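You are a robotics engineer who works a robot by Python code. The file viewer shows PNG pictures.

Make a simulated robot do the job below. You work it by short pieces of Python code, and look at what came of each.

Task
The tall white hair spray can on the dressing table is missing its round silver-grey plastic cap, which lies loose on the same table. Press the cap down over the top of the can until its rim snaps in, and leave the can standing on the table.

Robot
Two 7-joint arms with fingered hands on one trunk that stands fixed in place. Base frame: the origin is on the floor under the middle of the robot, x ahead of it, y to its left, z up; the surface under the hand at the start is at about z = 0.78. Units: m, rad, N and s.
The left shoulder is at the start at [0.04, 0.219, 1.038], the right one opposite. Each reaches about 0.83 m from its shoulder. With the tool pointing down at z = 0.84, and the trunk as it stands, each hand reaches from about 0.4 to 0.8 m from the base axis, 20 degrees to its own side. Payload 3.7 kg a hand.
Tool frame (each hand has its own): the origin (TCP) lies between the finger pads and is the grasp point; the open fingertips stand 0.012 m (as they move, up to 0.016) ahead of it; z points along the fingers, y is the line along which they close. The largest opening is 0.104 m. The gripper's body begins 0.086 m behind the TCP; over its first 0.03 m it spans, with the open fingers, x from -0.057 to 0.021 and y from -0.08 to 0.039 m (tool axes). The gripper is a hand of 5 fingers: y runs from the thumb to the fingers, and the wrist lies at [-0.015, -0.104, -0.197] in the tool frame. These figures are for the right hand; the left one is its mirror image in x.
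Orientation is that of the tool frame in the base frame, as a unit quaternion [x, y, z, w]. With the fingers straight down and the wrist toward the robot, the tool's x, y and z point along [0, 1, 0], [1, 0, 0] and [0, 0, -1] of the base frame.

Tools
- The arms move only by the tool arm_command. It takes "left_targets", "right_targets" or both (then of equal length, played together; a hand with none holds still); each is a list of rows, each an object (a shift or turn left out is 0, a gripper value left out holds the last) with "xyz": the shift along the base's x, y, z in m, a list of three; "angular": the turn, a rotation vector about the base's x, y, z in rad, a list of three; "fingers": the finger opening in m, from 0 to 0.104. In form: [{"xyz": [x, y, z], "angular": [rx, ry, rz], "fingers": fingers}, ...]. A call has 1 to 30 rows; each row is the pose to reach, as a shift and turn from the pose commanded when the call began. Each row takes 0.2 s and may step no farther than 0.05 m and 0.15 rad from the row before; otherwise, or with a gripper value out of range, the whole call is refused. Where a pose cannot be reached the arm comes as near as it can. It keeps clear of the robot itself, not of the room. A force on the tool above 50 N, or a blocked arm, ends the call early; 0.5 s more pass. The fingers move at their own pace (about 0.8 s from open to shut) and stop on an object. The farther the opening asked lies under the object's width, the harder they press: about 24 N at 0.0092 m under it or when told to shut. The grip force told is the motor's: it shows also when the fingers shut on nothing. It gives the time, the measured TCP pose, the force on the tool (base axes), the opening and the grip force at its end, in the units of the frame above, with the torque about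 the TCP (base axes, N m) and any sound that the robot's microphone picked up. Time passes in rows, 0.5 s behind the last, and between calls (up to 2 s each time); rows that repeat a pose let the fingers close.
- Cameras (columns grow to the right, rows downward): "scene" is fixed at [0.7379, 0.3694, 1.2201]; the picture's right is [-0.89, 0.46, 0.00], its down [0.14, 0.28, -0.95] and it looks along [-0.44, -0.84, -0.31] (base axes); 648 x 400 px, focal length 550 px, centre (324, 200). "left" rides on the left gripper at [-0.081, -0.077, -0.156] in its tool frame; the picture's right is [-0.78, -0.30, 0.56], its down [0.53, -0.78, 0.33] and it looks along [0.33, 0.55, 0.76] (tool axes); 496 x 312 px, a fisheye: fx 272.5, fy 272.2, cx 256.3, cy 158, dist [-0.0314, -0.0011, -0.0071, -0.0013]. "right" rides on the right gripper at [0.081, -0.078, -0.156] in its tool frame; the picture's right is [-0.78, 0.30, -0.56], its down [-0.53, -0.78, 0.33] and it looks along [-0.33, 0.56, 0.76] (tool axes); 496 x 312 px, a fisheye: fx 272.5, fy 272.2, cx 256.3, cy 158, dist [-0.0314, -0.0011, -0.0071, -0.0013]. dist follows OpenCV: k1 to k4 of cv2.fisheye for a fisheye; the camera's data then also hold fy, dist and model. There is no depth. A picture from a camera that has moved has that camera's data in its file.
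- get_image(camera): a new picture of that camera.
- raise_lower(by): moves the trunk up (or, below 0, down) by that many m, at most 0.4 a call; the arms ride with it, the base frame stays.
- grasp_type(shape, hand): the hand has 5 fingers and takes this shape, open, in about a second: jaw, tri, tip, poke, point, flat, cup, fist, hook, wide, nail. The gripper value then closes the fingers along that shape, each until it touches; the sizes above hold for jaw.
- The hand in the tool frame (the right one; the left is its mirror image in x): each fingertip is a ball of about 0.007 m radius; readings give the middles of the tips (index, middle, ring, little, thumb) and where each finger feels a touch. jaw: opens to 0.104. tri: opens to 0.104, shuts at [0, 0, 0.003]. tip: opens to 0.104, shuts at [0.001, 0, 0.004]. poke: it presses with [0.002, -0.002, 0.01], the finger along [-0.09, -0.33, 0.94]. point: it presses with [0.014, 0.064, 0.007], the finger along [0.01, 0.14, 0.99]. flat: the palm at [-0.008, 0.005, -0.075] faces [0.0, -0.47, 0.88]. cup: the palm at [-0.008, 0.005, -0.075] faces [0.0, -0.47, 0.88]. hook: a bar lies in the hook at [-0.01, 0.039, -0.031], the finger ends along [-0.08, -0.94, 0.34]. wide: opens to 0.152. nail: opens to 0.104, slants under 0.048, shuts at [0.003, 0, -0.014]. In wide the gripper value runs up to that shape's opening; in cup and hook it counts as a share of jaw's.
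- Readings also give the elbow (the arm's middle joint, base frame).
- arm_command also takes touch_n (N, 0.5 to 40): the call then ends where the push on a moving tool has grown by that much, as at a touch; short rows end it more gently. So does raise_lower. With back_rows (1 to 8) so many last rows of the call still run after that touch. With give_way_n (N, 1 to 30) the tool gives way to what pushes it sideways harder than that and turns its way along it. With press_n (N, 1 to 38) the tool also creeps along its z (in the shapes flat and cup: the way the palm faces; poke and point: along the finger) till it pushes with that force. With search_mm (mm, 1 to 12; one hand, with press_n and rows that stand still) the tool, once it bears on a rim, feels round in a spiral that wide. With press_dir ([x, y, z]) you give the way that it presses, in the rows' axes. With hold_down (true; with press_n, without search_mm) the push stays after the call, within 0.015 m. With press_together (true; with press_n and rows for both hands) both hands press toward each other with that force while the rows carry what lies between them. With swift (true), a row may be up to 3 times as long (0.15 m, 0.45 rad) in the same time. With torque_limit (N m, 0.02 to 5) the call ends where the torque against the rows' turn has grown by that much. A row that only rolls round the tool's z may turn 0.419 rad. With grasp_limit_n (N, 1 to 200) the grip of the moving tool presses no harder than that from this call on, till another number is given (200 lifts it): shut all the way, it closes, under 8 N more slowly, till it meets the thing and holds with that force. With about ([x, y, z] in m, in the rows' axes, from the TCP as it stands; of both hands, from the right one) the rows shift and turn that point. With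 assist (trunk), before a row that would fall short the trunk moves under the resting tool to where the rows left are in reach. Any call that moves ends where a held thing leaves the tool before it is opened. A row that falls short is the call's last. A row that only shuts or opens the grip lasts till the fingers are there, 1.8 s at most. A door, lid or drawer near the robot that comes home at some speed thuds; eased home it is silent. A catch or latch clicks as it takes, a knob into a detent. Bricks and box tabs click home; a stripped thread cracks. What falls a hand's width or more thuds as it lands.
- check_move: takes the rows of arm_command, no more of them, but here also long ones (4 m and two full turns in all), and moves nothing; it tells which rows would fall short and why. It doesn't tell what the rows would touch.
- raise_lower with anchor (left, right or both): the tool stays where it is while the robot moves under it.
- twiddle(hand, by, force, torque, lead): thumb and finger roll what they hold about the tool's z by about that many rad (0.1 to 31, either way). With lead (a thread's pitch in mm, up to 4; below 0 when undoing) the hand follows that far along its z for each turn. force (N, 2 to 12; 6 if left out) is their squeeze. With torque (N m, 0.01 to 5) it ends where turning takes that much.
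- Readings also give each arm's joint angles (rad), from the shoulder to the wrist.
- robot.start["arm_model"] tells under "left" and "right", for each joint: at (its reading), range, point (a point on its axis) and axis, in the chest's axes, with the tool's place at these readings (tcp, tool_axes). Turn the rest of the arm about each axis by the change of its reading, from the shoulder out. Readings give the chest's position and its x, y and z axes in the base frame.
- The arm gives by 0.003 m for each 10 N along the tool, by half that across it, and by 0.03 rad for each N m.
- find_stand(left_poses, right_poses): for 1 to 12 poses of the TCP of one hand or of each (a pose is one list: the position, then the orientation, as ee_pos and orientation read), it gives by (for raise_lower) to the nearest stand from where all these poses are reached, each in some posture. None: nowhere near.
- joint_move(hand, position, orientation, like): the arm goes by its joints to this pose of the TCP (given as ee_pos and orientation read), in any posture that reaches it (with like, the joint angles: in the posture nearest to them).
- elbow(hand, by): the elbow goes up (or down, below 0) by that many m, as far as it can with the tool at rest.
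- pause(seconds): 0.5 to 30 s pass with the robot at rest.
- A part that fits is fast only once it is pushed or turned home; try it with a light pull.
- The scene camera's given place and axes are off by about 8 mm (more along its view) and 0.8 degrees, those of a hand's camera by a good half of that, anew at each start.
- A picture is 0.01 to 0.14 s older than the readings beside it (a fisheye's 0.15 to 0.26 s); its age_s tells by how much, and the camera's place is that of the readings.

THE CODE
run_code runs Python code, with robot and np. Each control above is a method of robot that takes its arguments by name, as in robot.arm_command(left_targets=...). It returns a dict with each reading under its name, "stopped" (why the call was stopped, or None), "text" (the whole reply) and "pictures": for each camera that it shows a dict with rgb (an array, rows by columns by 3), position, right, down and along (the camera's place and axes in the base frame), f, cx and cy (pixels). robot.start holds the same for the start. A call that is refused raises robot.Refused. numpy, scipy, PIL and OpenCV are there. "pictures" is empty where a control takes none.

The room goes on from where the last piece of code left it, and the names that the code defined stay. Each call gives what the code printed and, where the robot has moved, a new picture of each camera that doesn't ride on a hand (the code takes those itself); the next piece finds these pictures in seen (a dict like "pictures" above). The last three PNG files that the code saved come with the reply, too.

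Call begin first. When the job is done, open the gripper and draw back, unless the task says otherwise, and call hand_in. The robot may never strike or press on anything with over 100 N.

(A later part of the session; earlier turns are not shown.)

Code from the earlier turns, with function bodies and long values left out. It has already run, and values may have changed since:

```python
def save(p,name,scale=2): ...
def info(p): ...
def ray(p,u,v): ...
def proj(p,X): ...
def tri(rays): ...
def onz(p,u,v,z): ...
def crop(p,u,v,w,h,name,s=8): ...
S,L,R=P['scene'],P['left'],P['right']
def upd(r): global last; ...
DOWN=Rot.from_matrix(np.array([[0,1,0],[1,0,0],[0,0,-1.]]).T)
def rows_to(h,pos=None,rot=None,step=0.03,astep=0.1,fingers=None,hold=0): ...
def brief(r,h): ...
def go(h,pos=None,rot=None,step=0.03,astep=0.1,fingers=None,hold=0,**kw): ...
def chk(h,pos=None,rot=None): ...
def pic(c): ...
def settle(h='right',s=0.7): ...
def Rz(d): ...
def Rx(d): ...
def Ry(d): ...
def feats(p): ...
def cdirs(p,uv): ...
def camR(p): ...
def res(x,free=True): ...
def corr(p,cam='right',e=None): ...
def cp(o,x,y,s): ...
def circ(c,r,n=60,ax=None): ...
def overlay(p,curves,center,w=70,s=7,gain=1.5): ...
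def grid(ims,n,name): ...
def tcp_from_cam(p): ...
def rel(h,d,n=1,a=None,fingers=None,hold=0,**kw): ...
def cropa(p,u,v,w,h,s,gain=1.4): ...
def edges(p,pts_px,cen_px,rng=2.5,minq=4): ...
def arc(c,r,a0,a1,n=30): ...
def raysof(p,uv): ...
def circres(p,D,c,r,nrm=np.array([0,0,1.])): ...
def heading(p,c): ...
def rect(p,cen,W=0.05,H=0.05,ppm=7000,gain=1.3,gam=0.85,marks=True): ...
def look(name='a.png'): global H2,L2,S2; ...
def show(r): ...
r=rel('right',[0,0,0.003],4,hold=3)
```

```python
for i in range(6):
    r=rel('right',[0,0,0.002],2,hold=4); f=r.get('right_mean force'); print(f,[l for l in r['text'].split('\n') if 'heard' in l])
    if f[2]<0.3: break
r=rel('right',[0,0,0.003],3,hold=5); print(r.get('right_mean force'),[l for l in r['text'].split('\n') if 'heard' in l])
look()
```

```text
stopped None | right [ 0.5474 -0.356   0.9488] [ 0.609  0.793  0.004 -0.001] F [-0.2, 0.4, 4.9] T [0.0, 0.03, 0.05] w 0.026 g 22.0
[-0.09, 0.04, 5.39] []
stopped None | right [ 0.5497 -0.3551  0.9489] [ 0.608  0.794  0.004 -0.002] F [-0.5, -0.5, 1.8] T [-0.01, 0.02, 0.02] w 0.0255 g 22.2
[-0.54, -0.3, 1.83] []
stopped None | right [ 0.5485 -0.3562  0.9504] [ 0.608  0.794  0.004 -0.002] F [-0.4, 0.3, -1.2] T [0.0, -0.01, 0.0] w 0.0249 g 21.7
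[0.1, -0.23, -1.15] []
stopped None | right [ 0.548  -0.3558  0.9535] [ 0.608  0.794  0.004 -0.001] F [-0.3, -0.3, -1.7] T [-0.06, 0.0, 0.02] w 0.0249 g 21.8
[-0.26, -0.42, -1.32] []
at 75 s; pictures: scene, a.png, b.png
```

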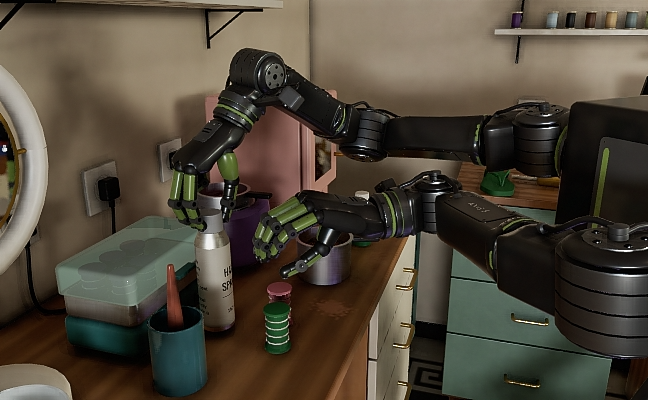

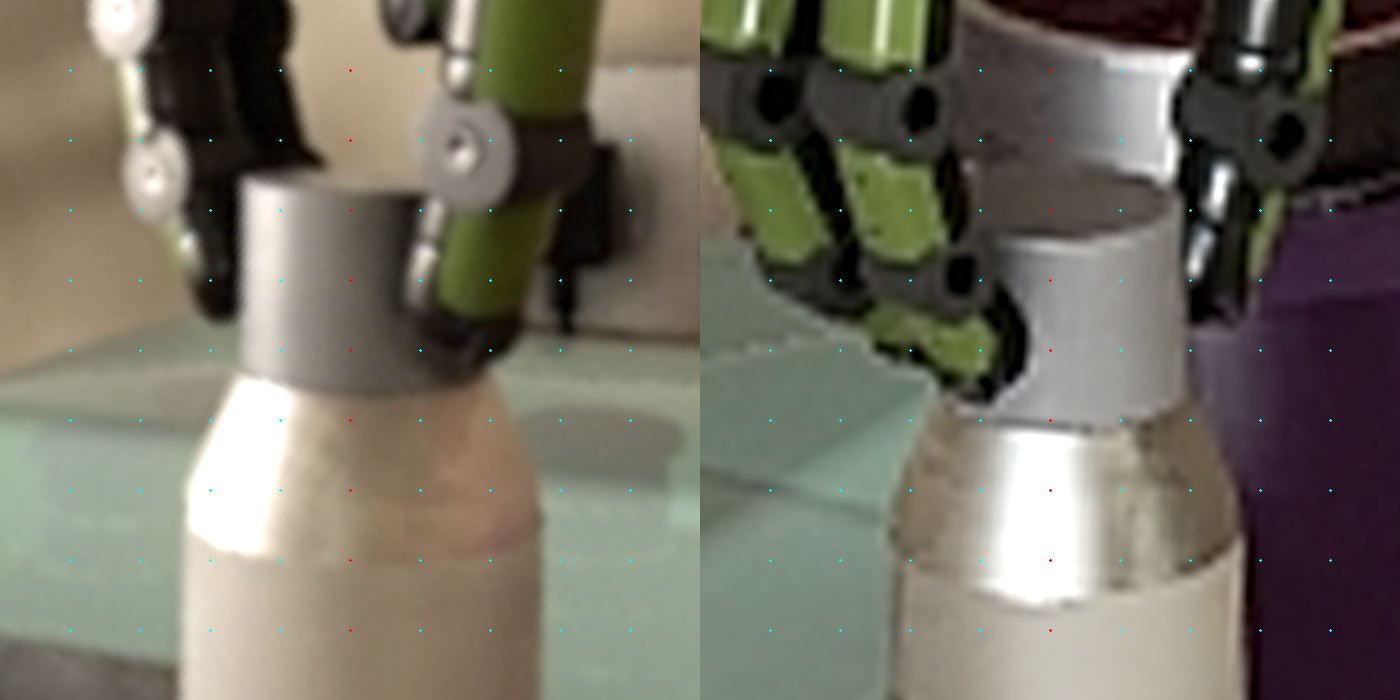

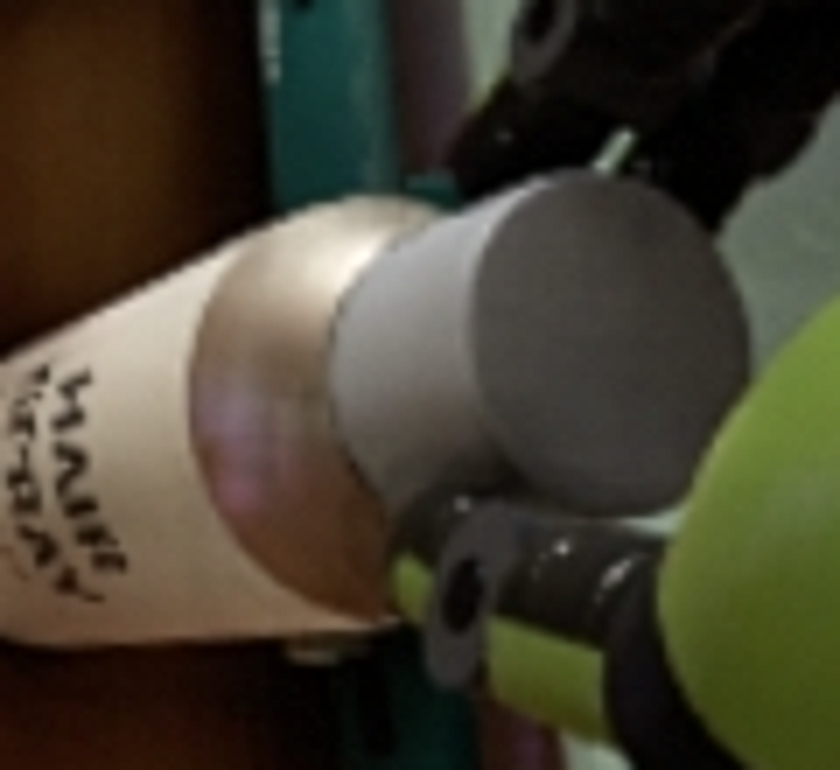

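```python
r=rel('right',[0,0,-0.008],12,touch_n=3); 
r=settle(); print(r['right_mean force'])
if r['right_mean force'][2]>-0.3:
    r=upd(robot.arm_command(right_targets=[{'fingers':0.0}]*3,grasp_limit_n=5)); show(r)
    r=upd(robot.arm_command(right_targets=[{'fingers':w} for w in [0.03,0.034,0.038,0.044,0.052,0.062,0.07,0.07]])); show(r)
look()
```

```text
stopped stopped in row 10 (right hand): the force on the tool changed by as much as was asked; the commanded pose now lies on the row's line, as far along as the tool got | right [ 0.5496 -0.3557  0.95  ] [ 0.608  0.794  0.004 -0.001] F [-0.8, -0.1, 1.8] T [-0.01, 0.02, -0.02] w 0.0249 g 22.1
stopped None | right [ 0.5497 -0.3555  0.9498] [ 0.608  0.794  0.004 -0.001] F [0.9, -0.8, 0.8] T [0.02, -0.01, 0.0] w 0.0249 g 21.7
   chest [0.0018, -0.0035, 1.0438]
[0.02, 0.29, 1.75]
t: 79.1
right_ee_pos: [0.5495, -0.3558, 0.9499]
right_orientation: [0.609, 0.793, 0.004, -0.001]
right_contact_force: [0.7, 0.3, 3.0]
right_mean force: [-0.01, 0.31, 1.05]
right_ft_torque: [0.0, 0.0, -0.04]
right_gripper_width: 0.0278
right_gripper_force: 6.0
right_shape: tri
right_fingertips: [[0.0088, 0.0191, 0.0043], [-0.0094, 0.0203, 0.0046], [-0.025, -0.0054, -0.066], [-0.0374, -0.0048, -0.07], [0.0013, -0.0246, 0.0025]]
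right_touch: [[0.0075, 0.0152, 0.0045], [-0.0068, 0.0145, 0.0043], -, -, [0.0012, -0.0188, 0.003]]
t: 82.1
right_ee_pos: [0.5497, -0.3567, 0.9484]
right_orientation: [0.608, 0.794, 0.004, -0.002]
right_contact_force: [-0.3, -0.4, -0.1]
right_mean force: [-0.01, 0.32, 0.27]
right_ft_torque: [-0.01, -0.02, -0.03]
right_gripper_width: 0.0709
right_gripper_force: 0.1
right_shape: tri
right_fingertips: [[0.008, 0.0407, 0.0042], [-0.0088, 0.0425, 0.0037], [-0.0243, -0.0068, -0.0535], [-0.0361, -0.0082, -0.0622], [-0.0004, -0.0432, 0.0026]]
at 82 s; pictures: scene, a.png, b.png
```

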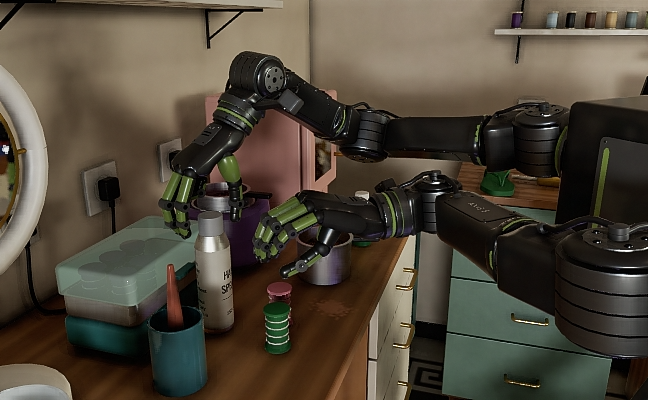

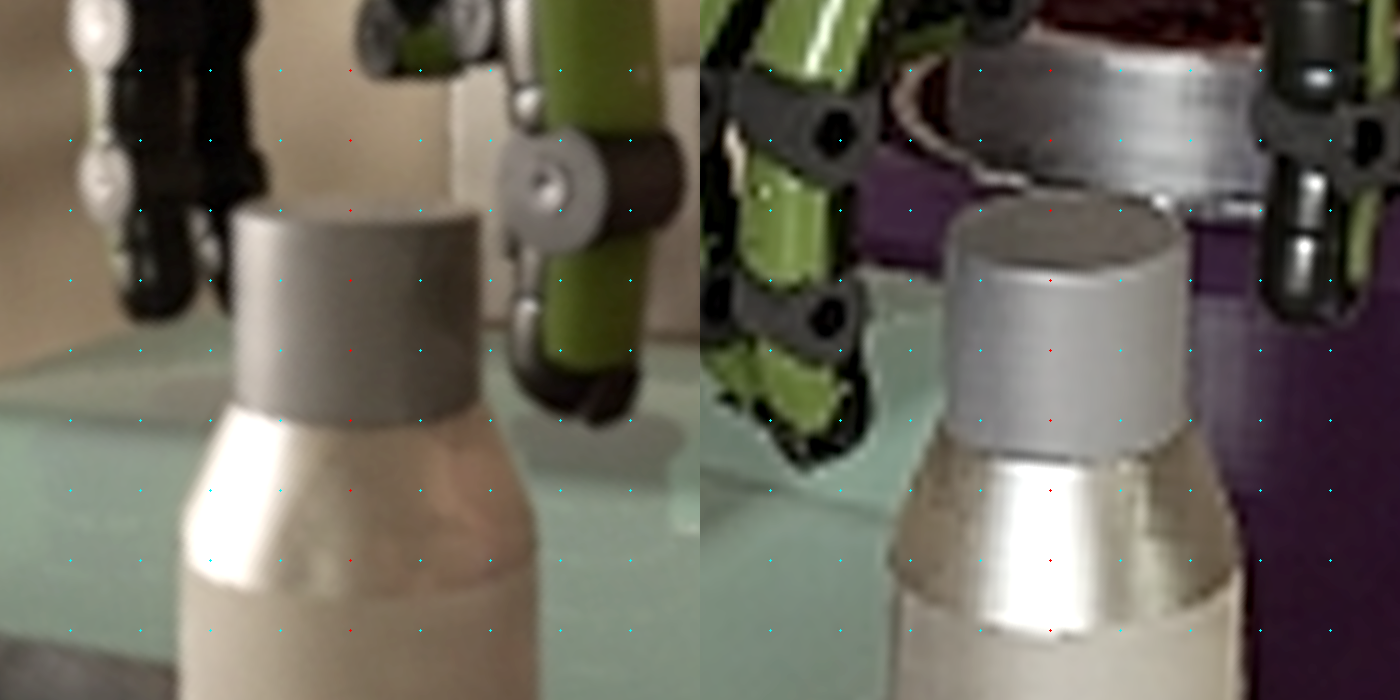

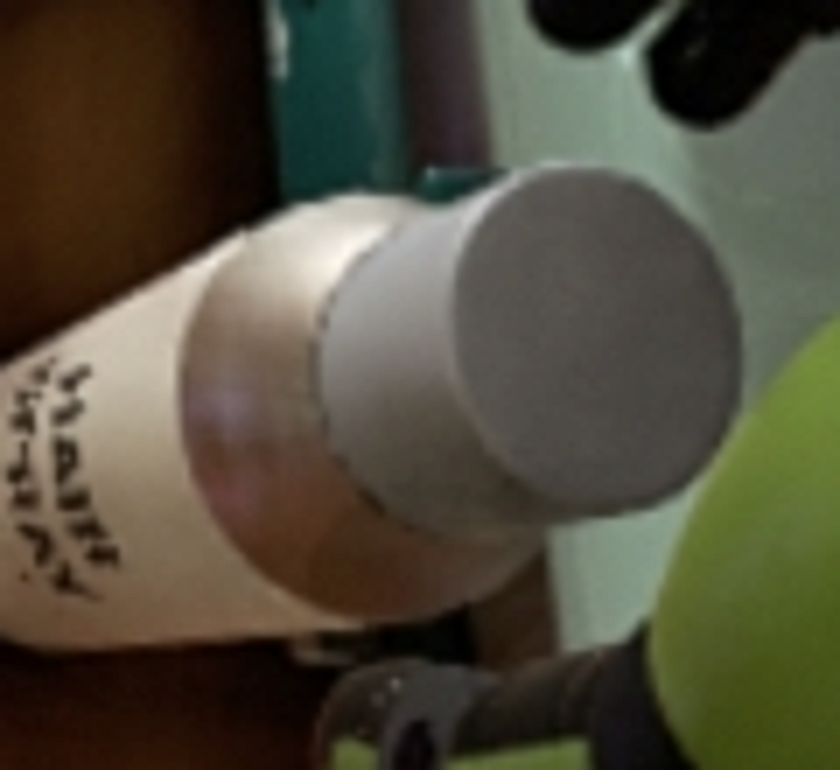

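```python
r=rel('right',[0,0,0.08],8)
go('left',[0.45,-0.08,1.02],step=0.025)
go('left',[0.42,0.20,1.10],DOWN,fingers=0.10)
go('right',[0.40,-0.36,1.10],DOWN,fingers=0.10)
r=upd(robot.pause(seconds=1.5)); show(r)
Sf=pic('scene'); Rf=pic('right')
grid([cropa(S,220,280,440,240,2,1.2),cropa(Sf,220,280,440,240,2,1.2)],1,'a.png'); save(Rf,'b.png')
```

```text
stopped None | right [ 0.5474 -0.3561  1.0298] [ 0.608  0.794  0.004 -0.001] F [-0.2, 0.5, 0.1] T [0.0, 0.01, 0.02] w 0.0709 g 0.0
stopped None | left [ 0.4501 -0.078   1.0195] [0.714 0.577 0.251 0.307] F [-0.2, -0.6, -0.9] T [-0.02, 0.0, 0.02] w 0.0294 g 0.0
stopped None | left [0.4224 0.1971 1.1018] [ 0.707  0.707  0.    -0.001] F [0.2, -0.8, -0.1] T [0.02, -0.01, 0.0] w 0.0947 g 0.1
stopped None | right [ 0.4024 -0.3611  1.0991] [ 0.706  0.708 -0.002  0.003] F [-0.6, -0.2, 0.0] T [0.01, 0.02, 0.02] w 0.0968 g 0.0
t: 92.0
right_ee_pos: [0.4027, -0.3609, 1.0989]
right_orientation: [0.706, 0.708, -0.002, 0.003]
right_contact_force: [-0.2, -0.6, -0.6]
right_mean force: [-0.05, -0.13, 0.2]
right_ft_torque: [0.02, 0.04, -0.02]
right_gripper_width: 0.0968
right_gripper_force: 0.0
right_shape: tri
right_fingertips: [[0.0092, 0.0572, 0.0036], [-0.0094, 0.0569, 0.0039], [-0.0243, -0.0068, -0.0535], [-0.0361, -0.0082, -0.0622], [-0.0006, -0.0582, 0.0027]]
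at 92 s; pictures: scene, a.png, b.png
```

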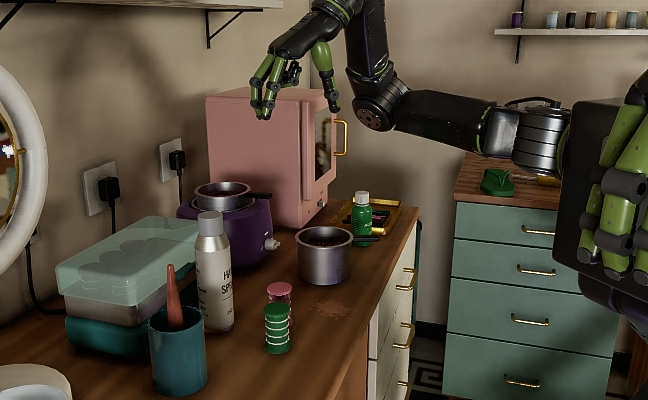

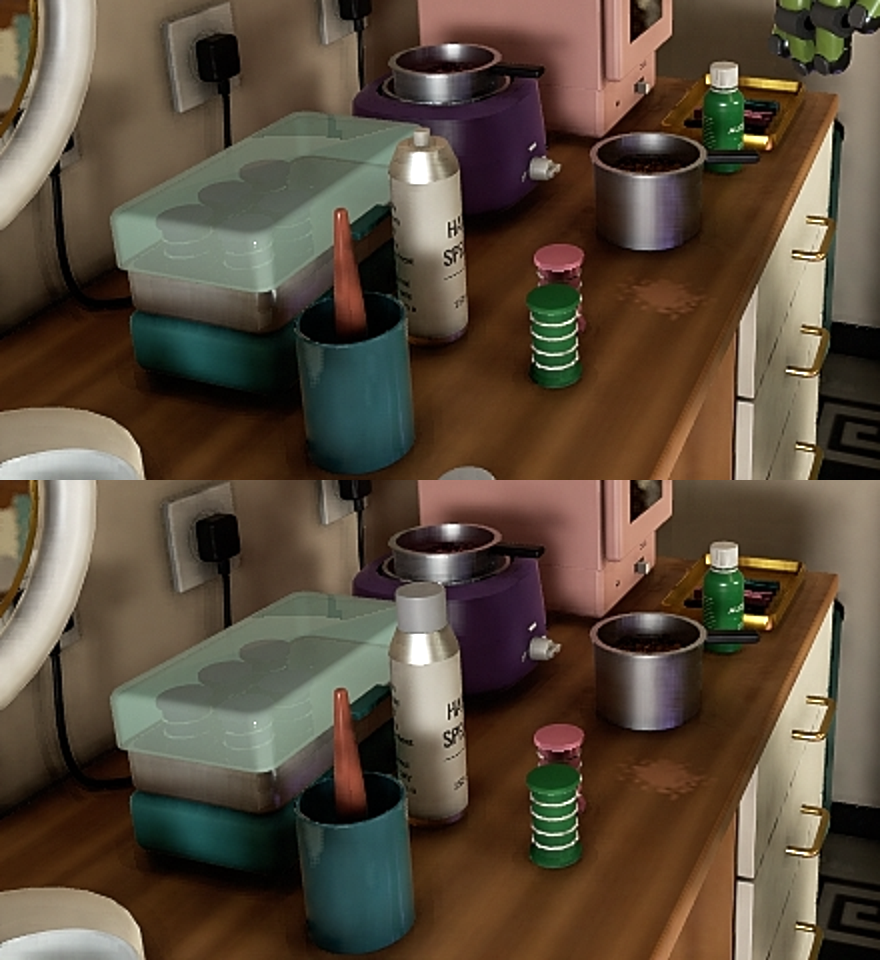

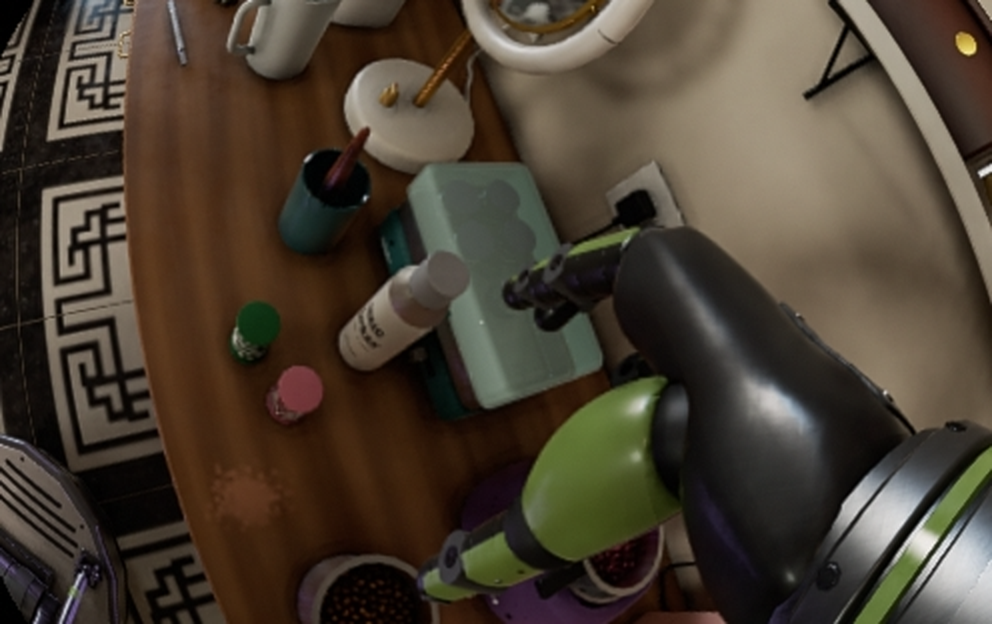

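Request:
hand_in()

```text
Handed in.
```

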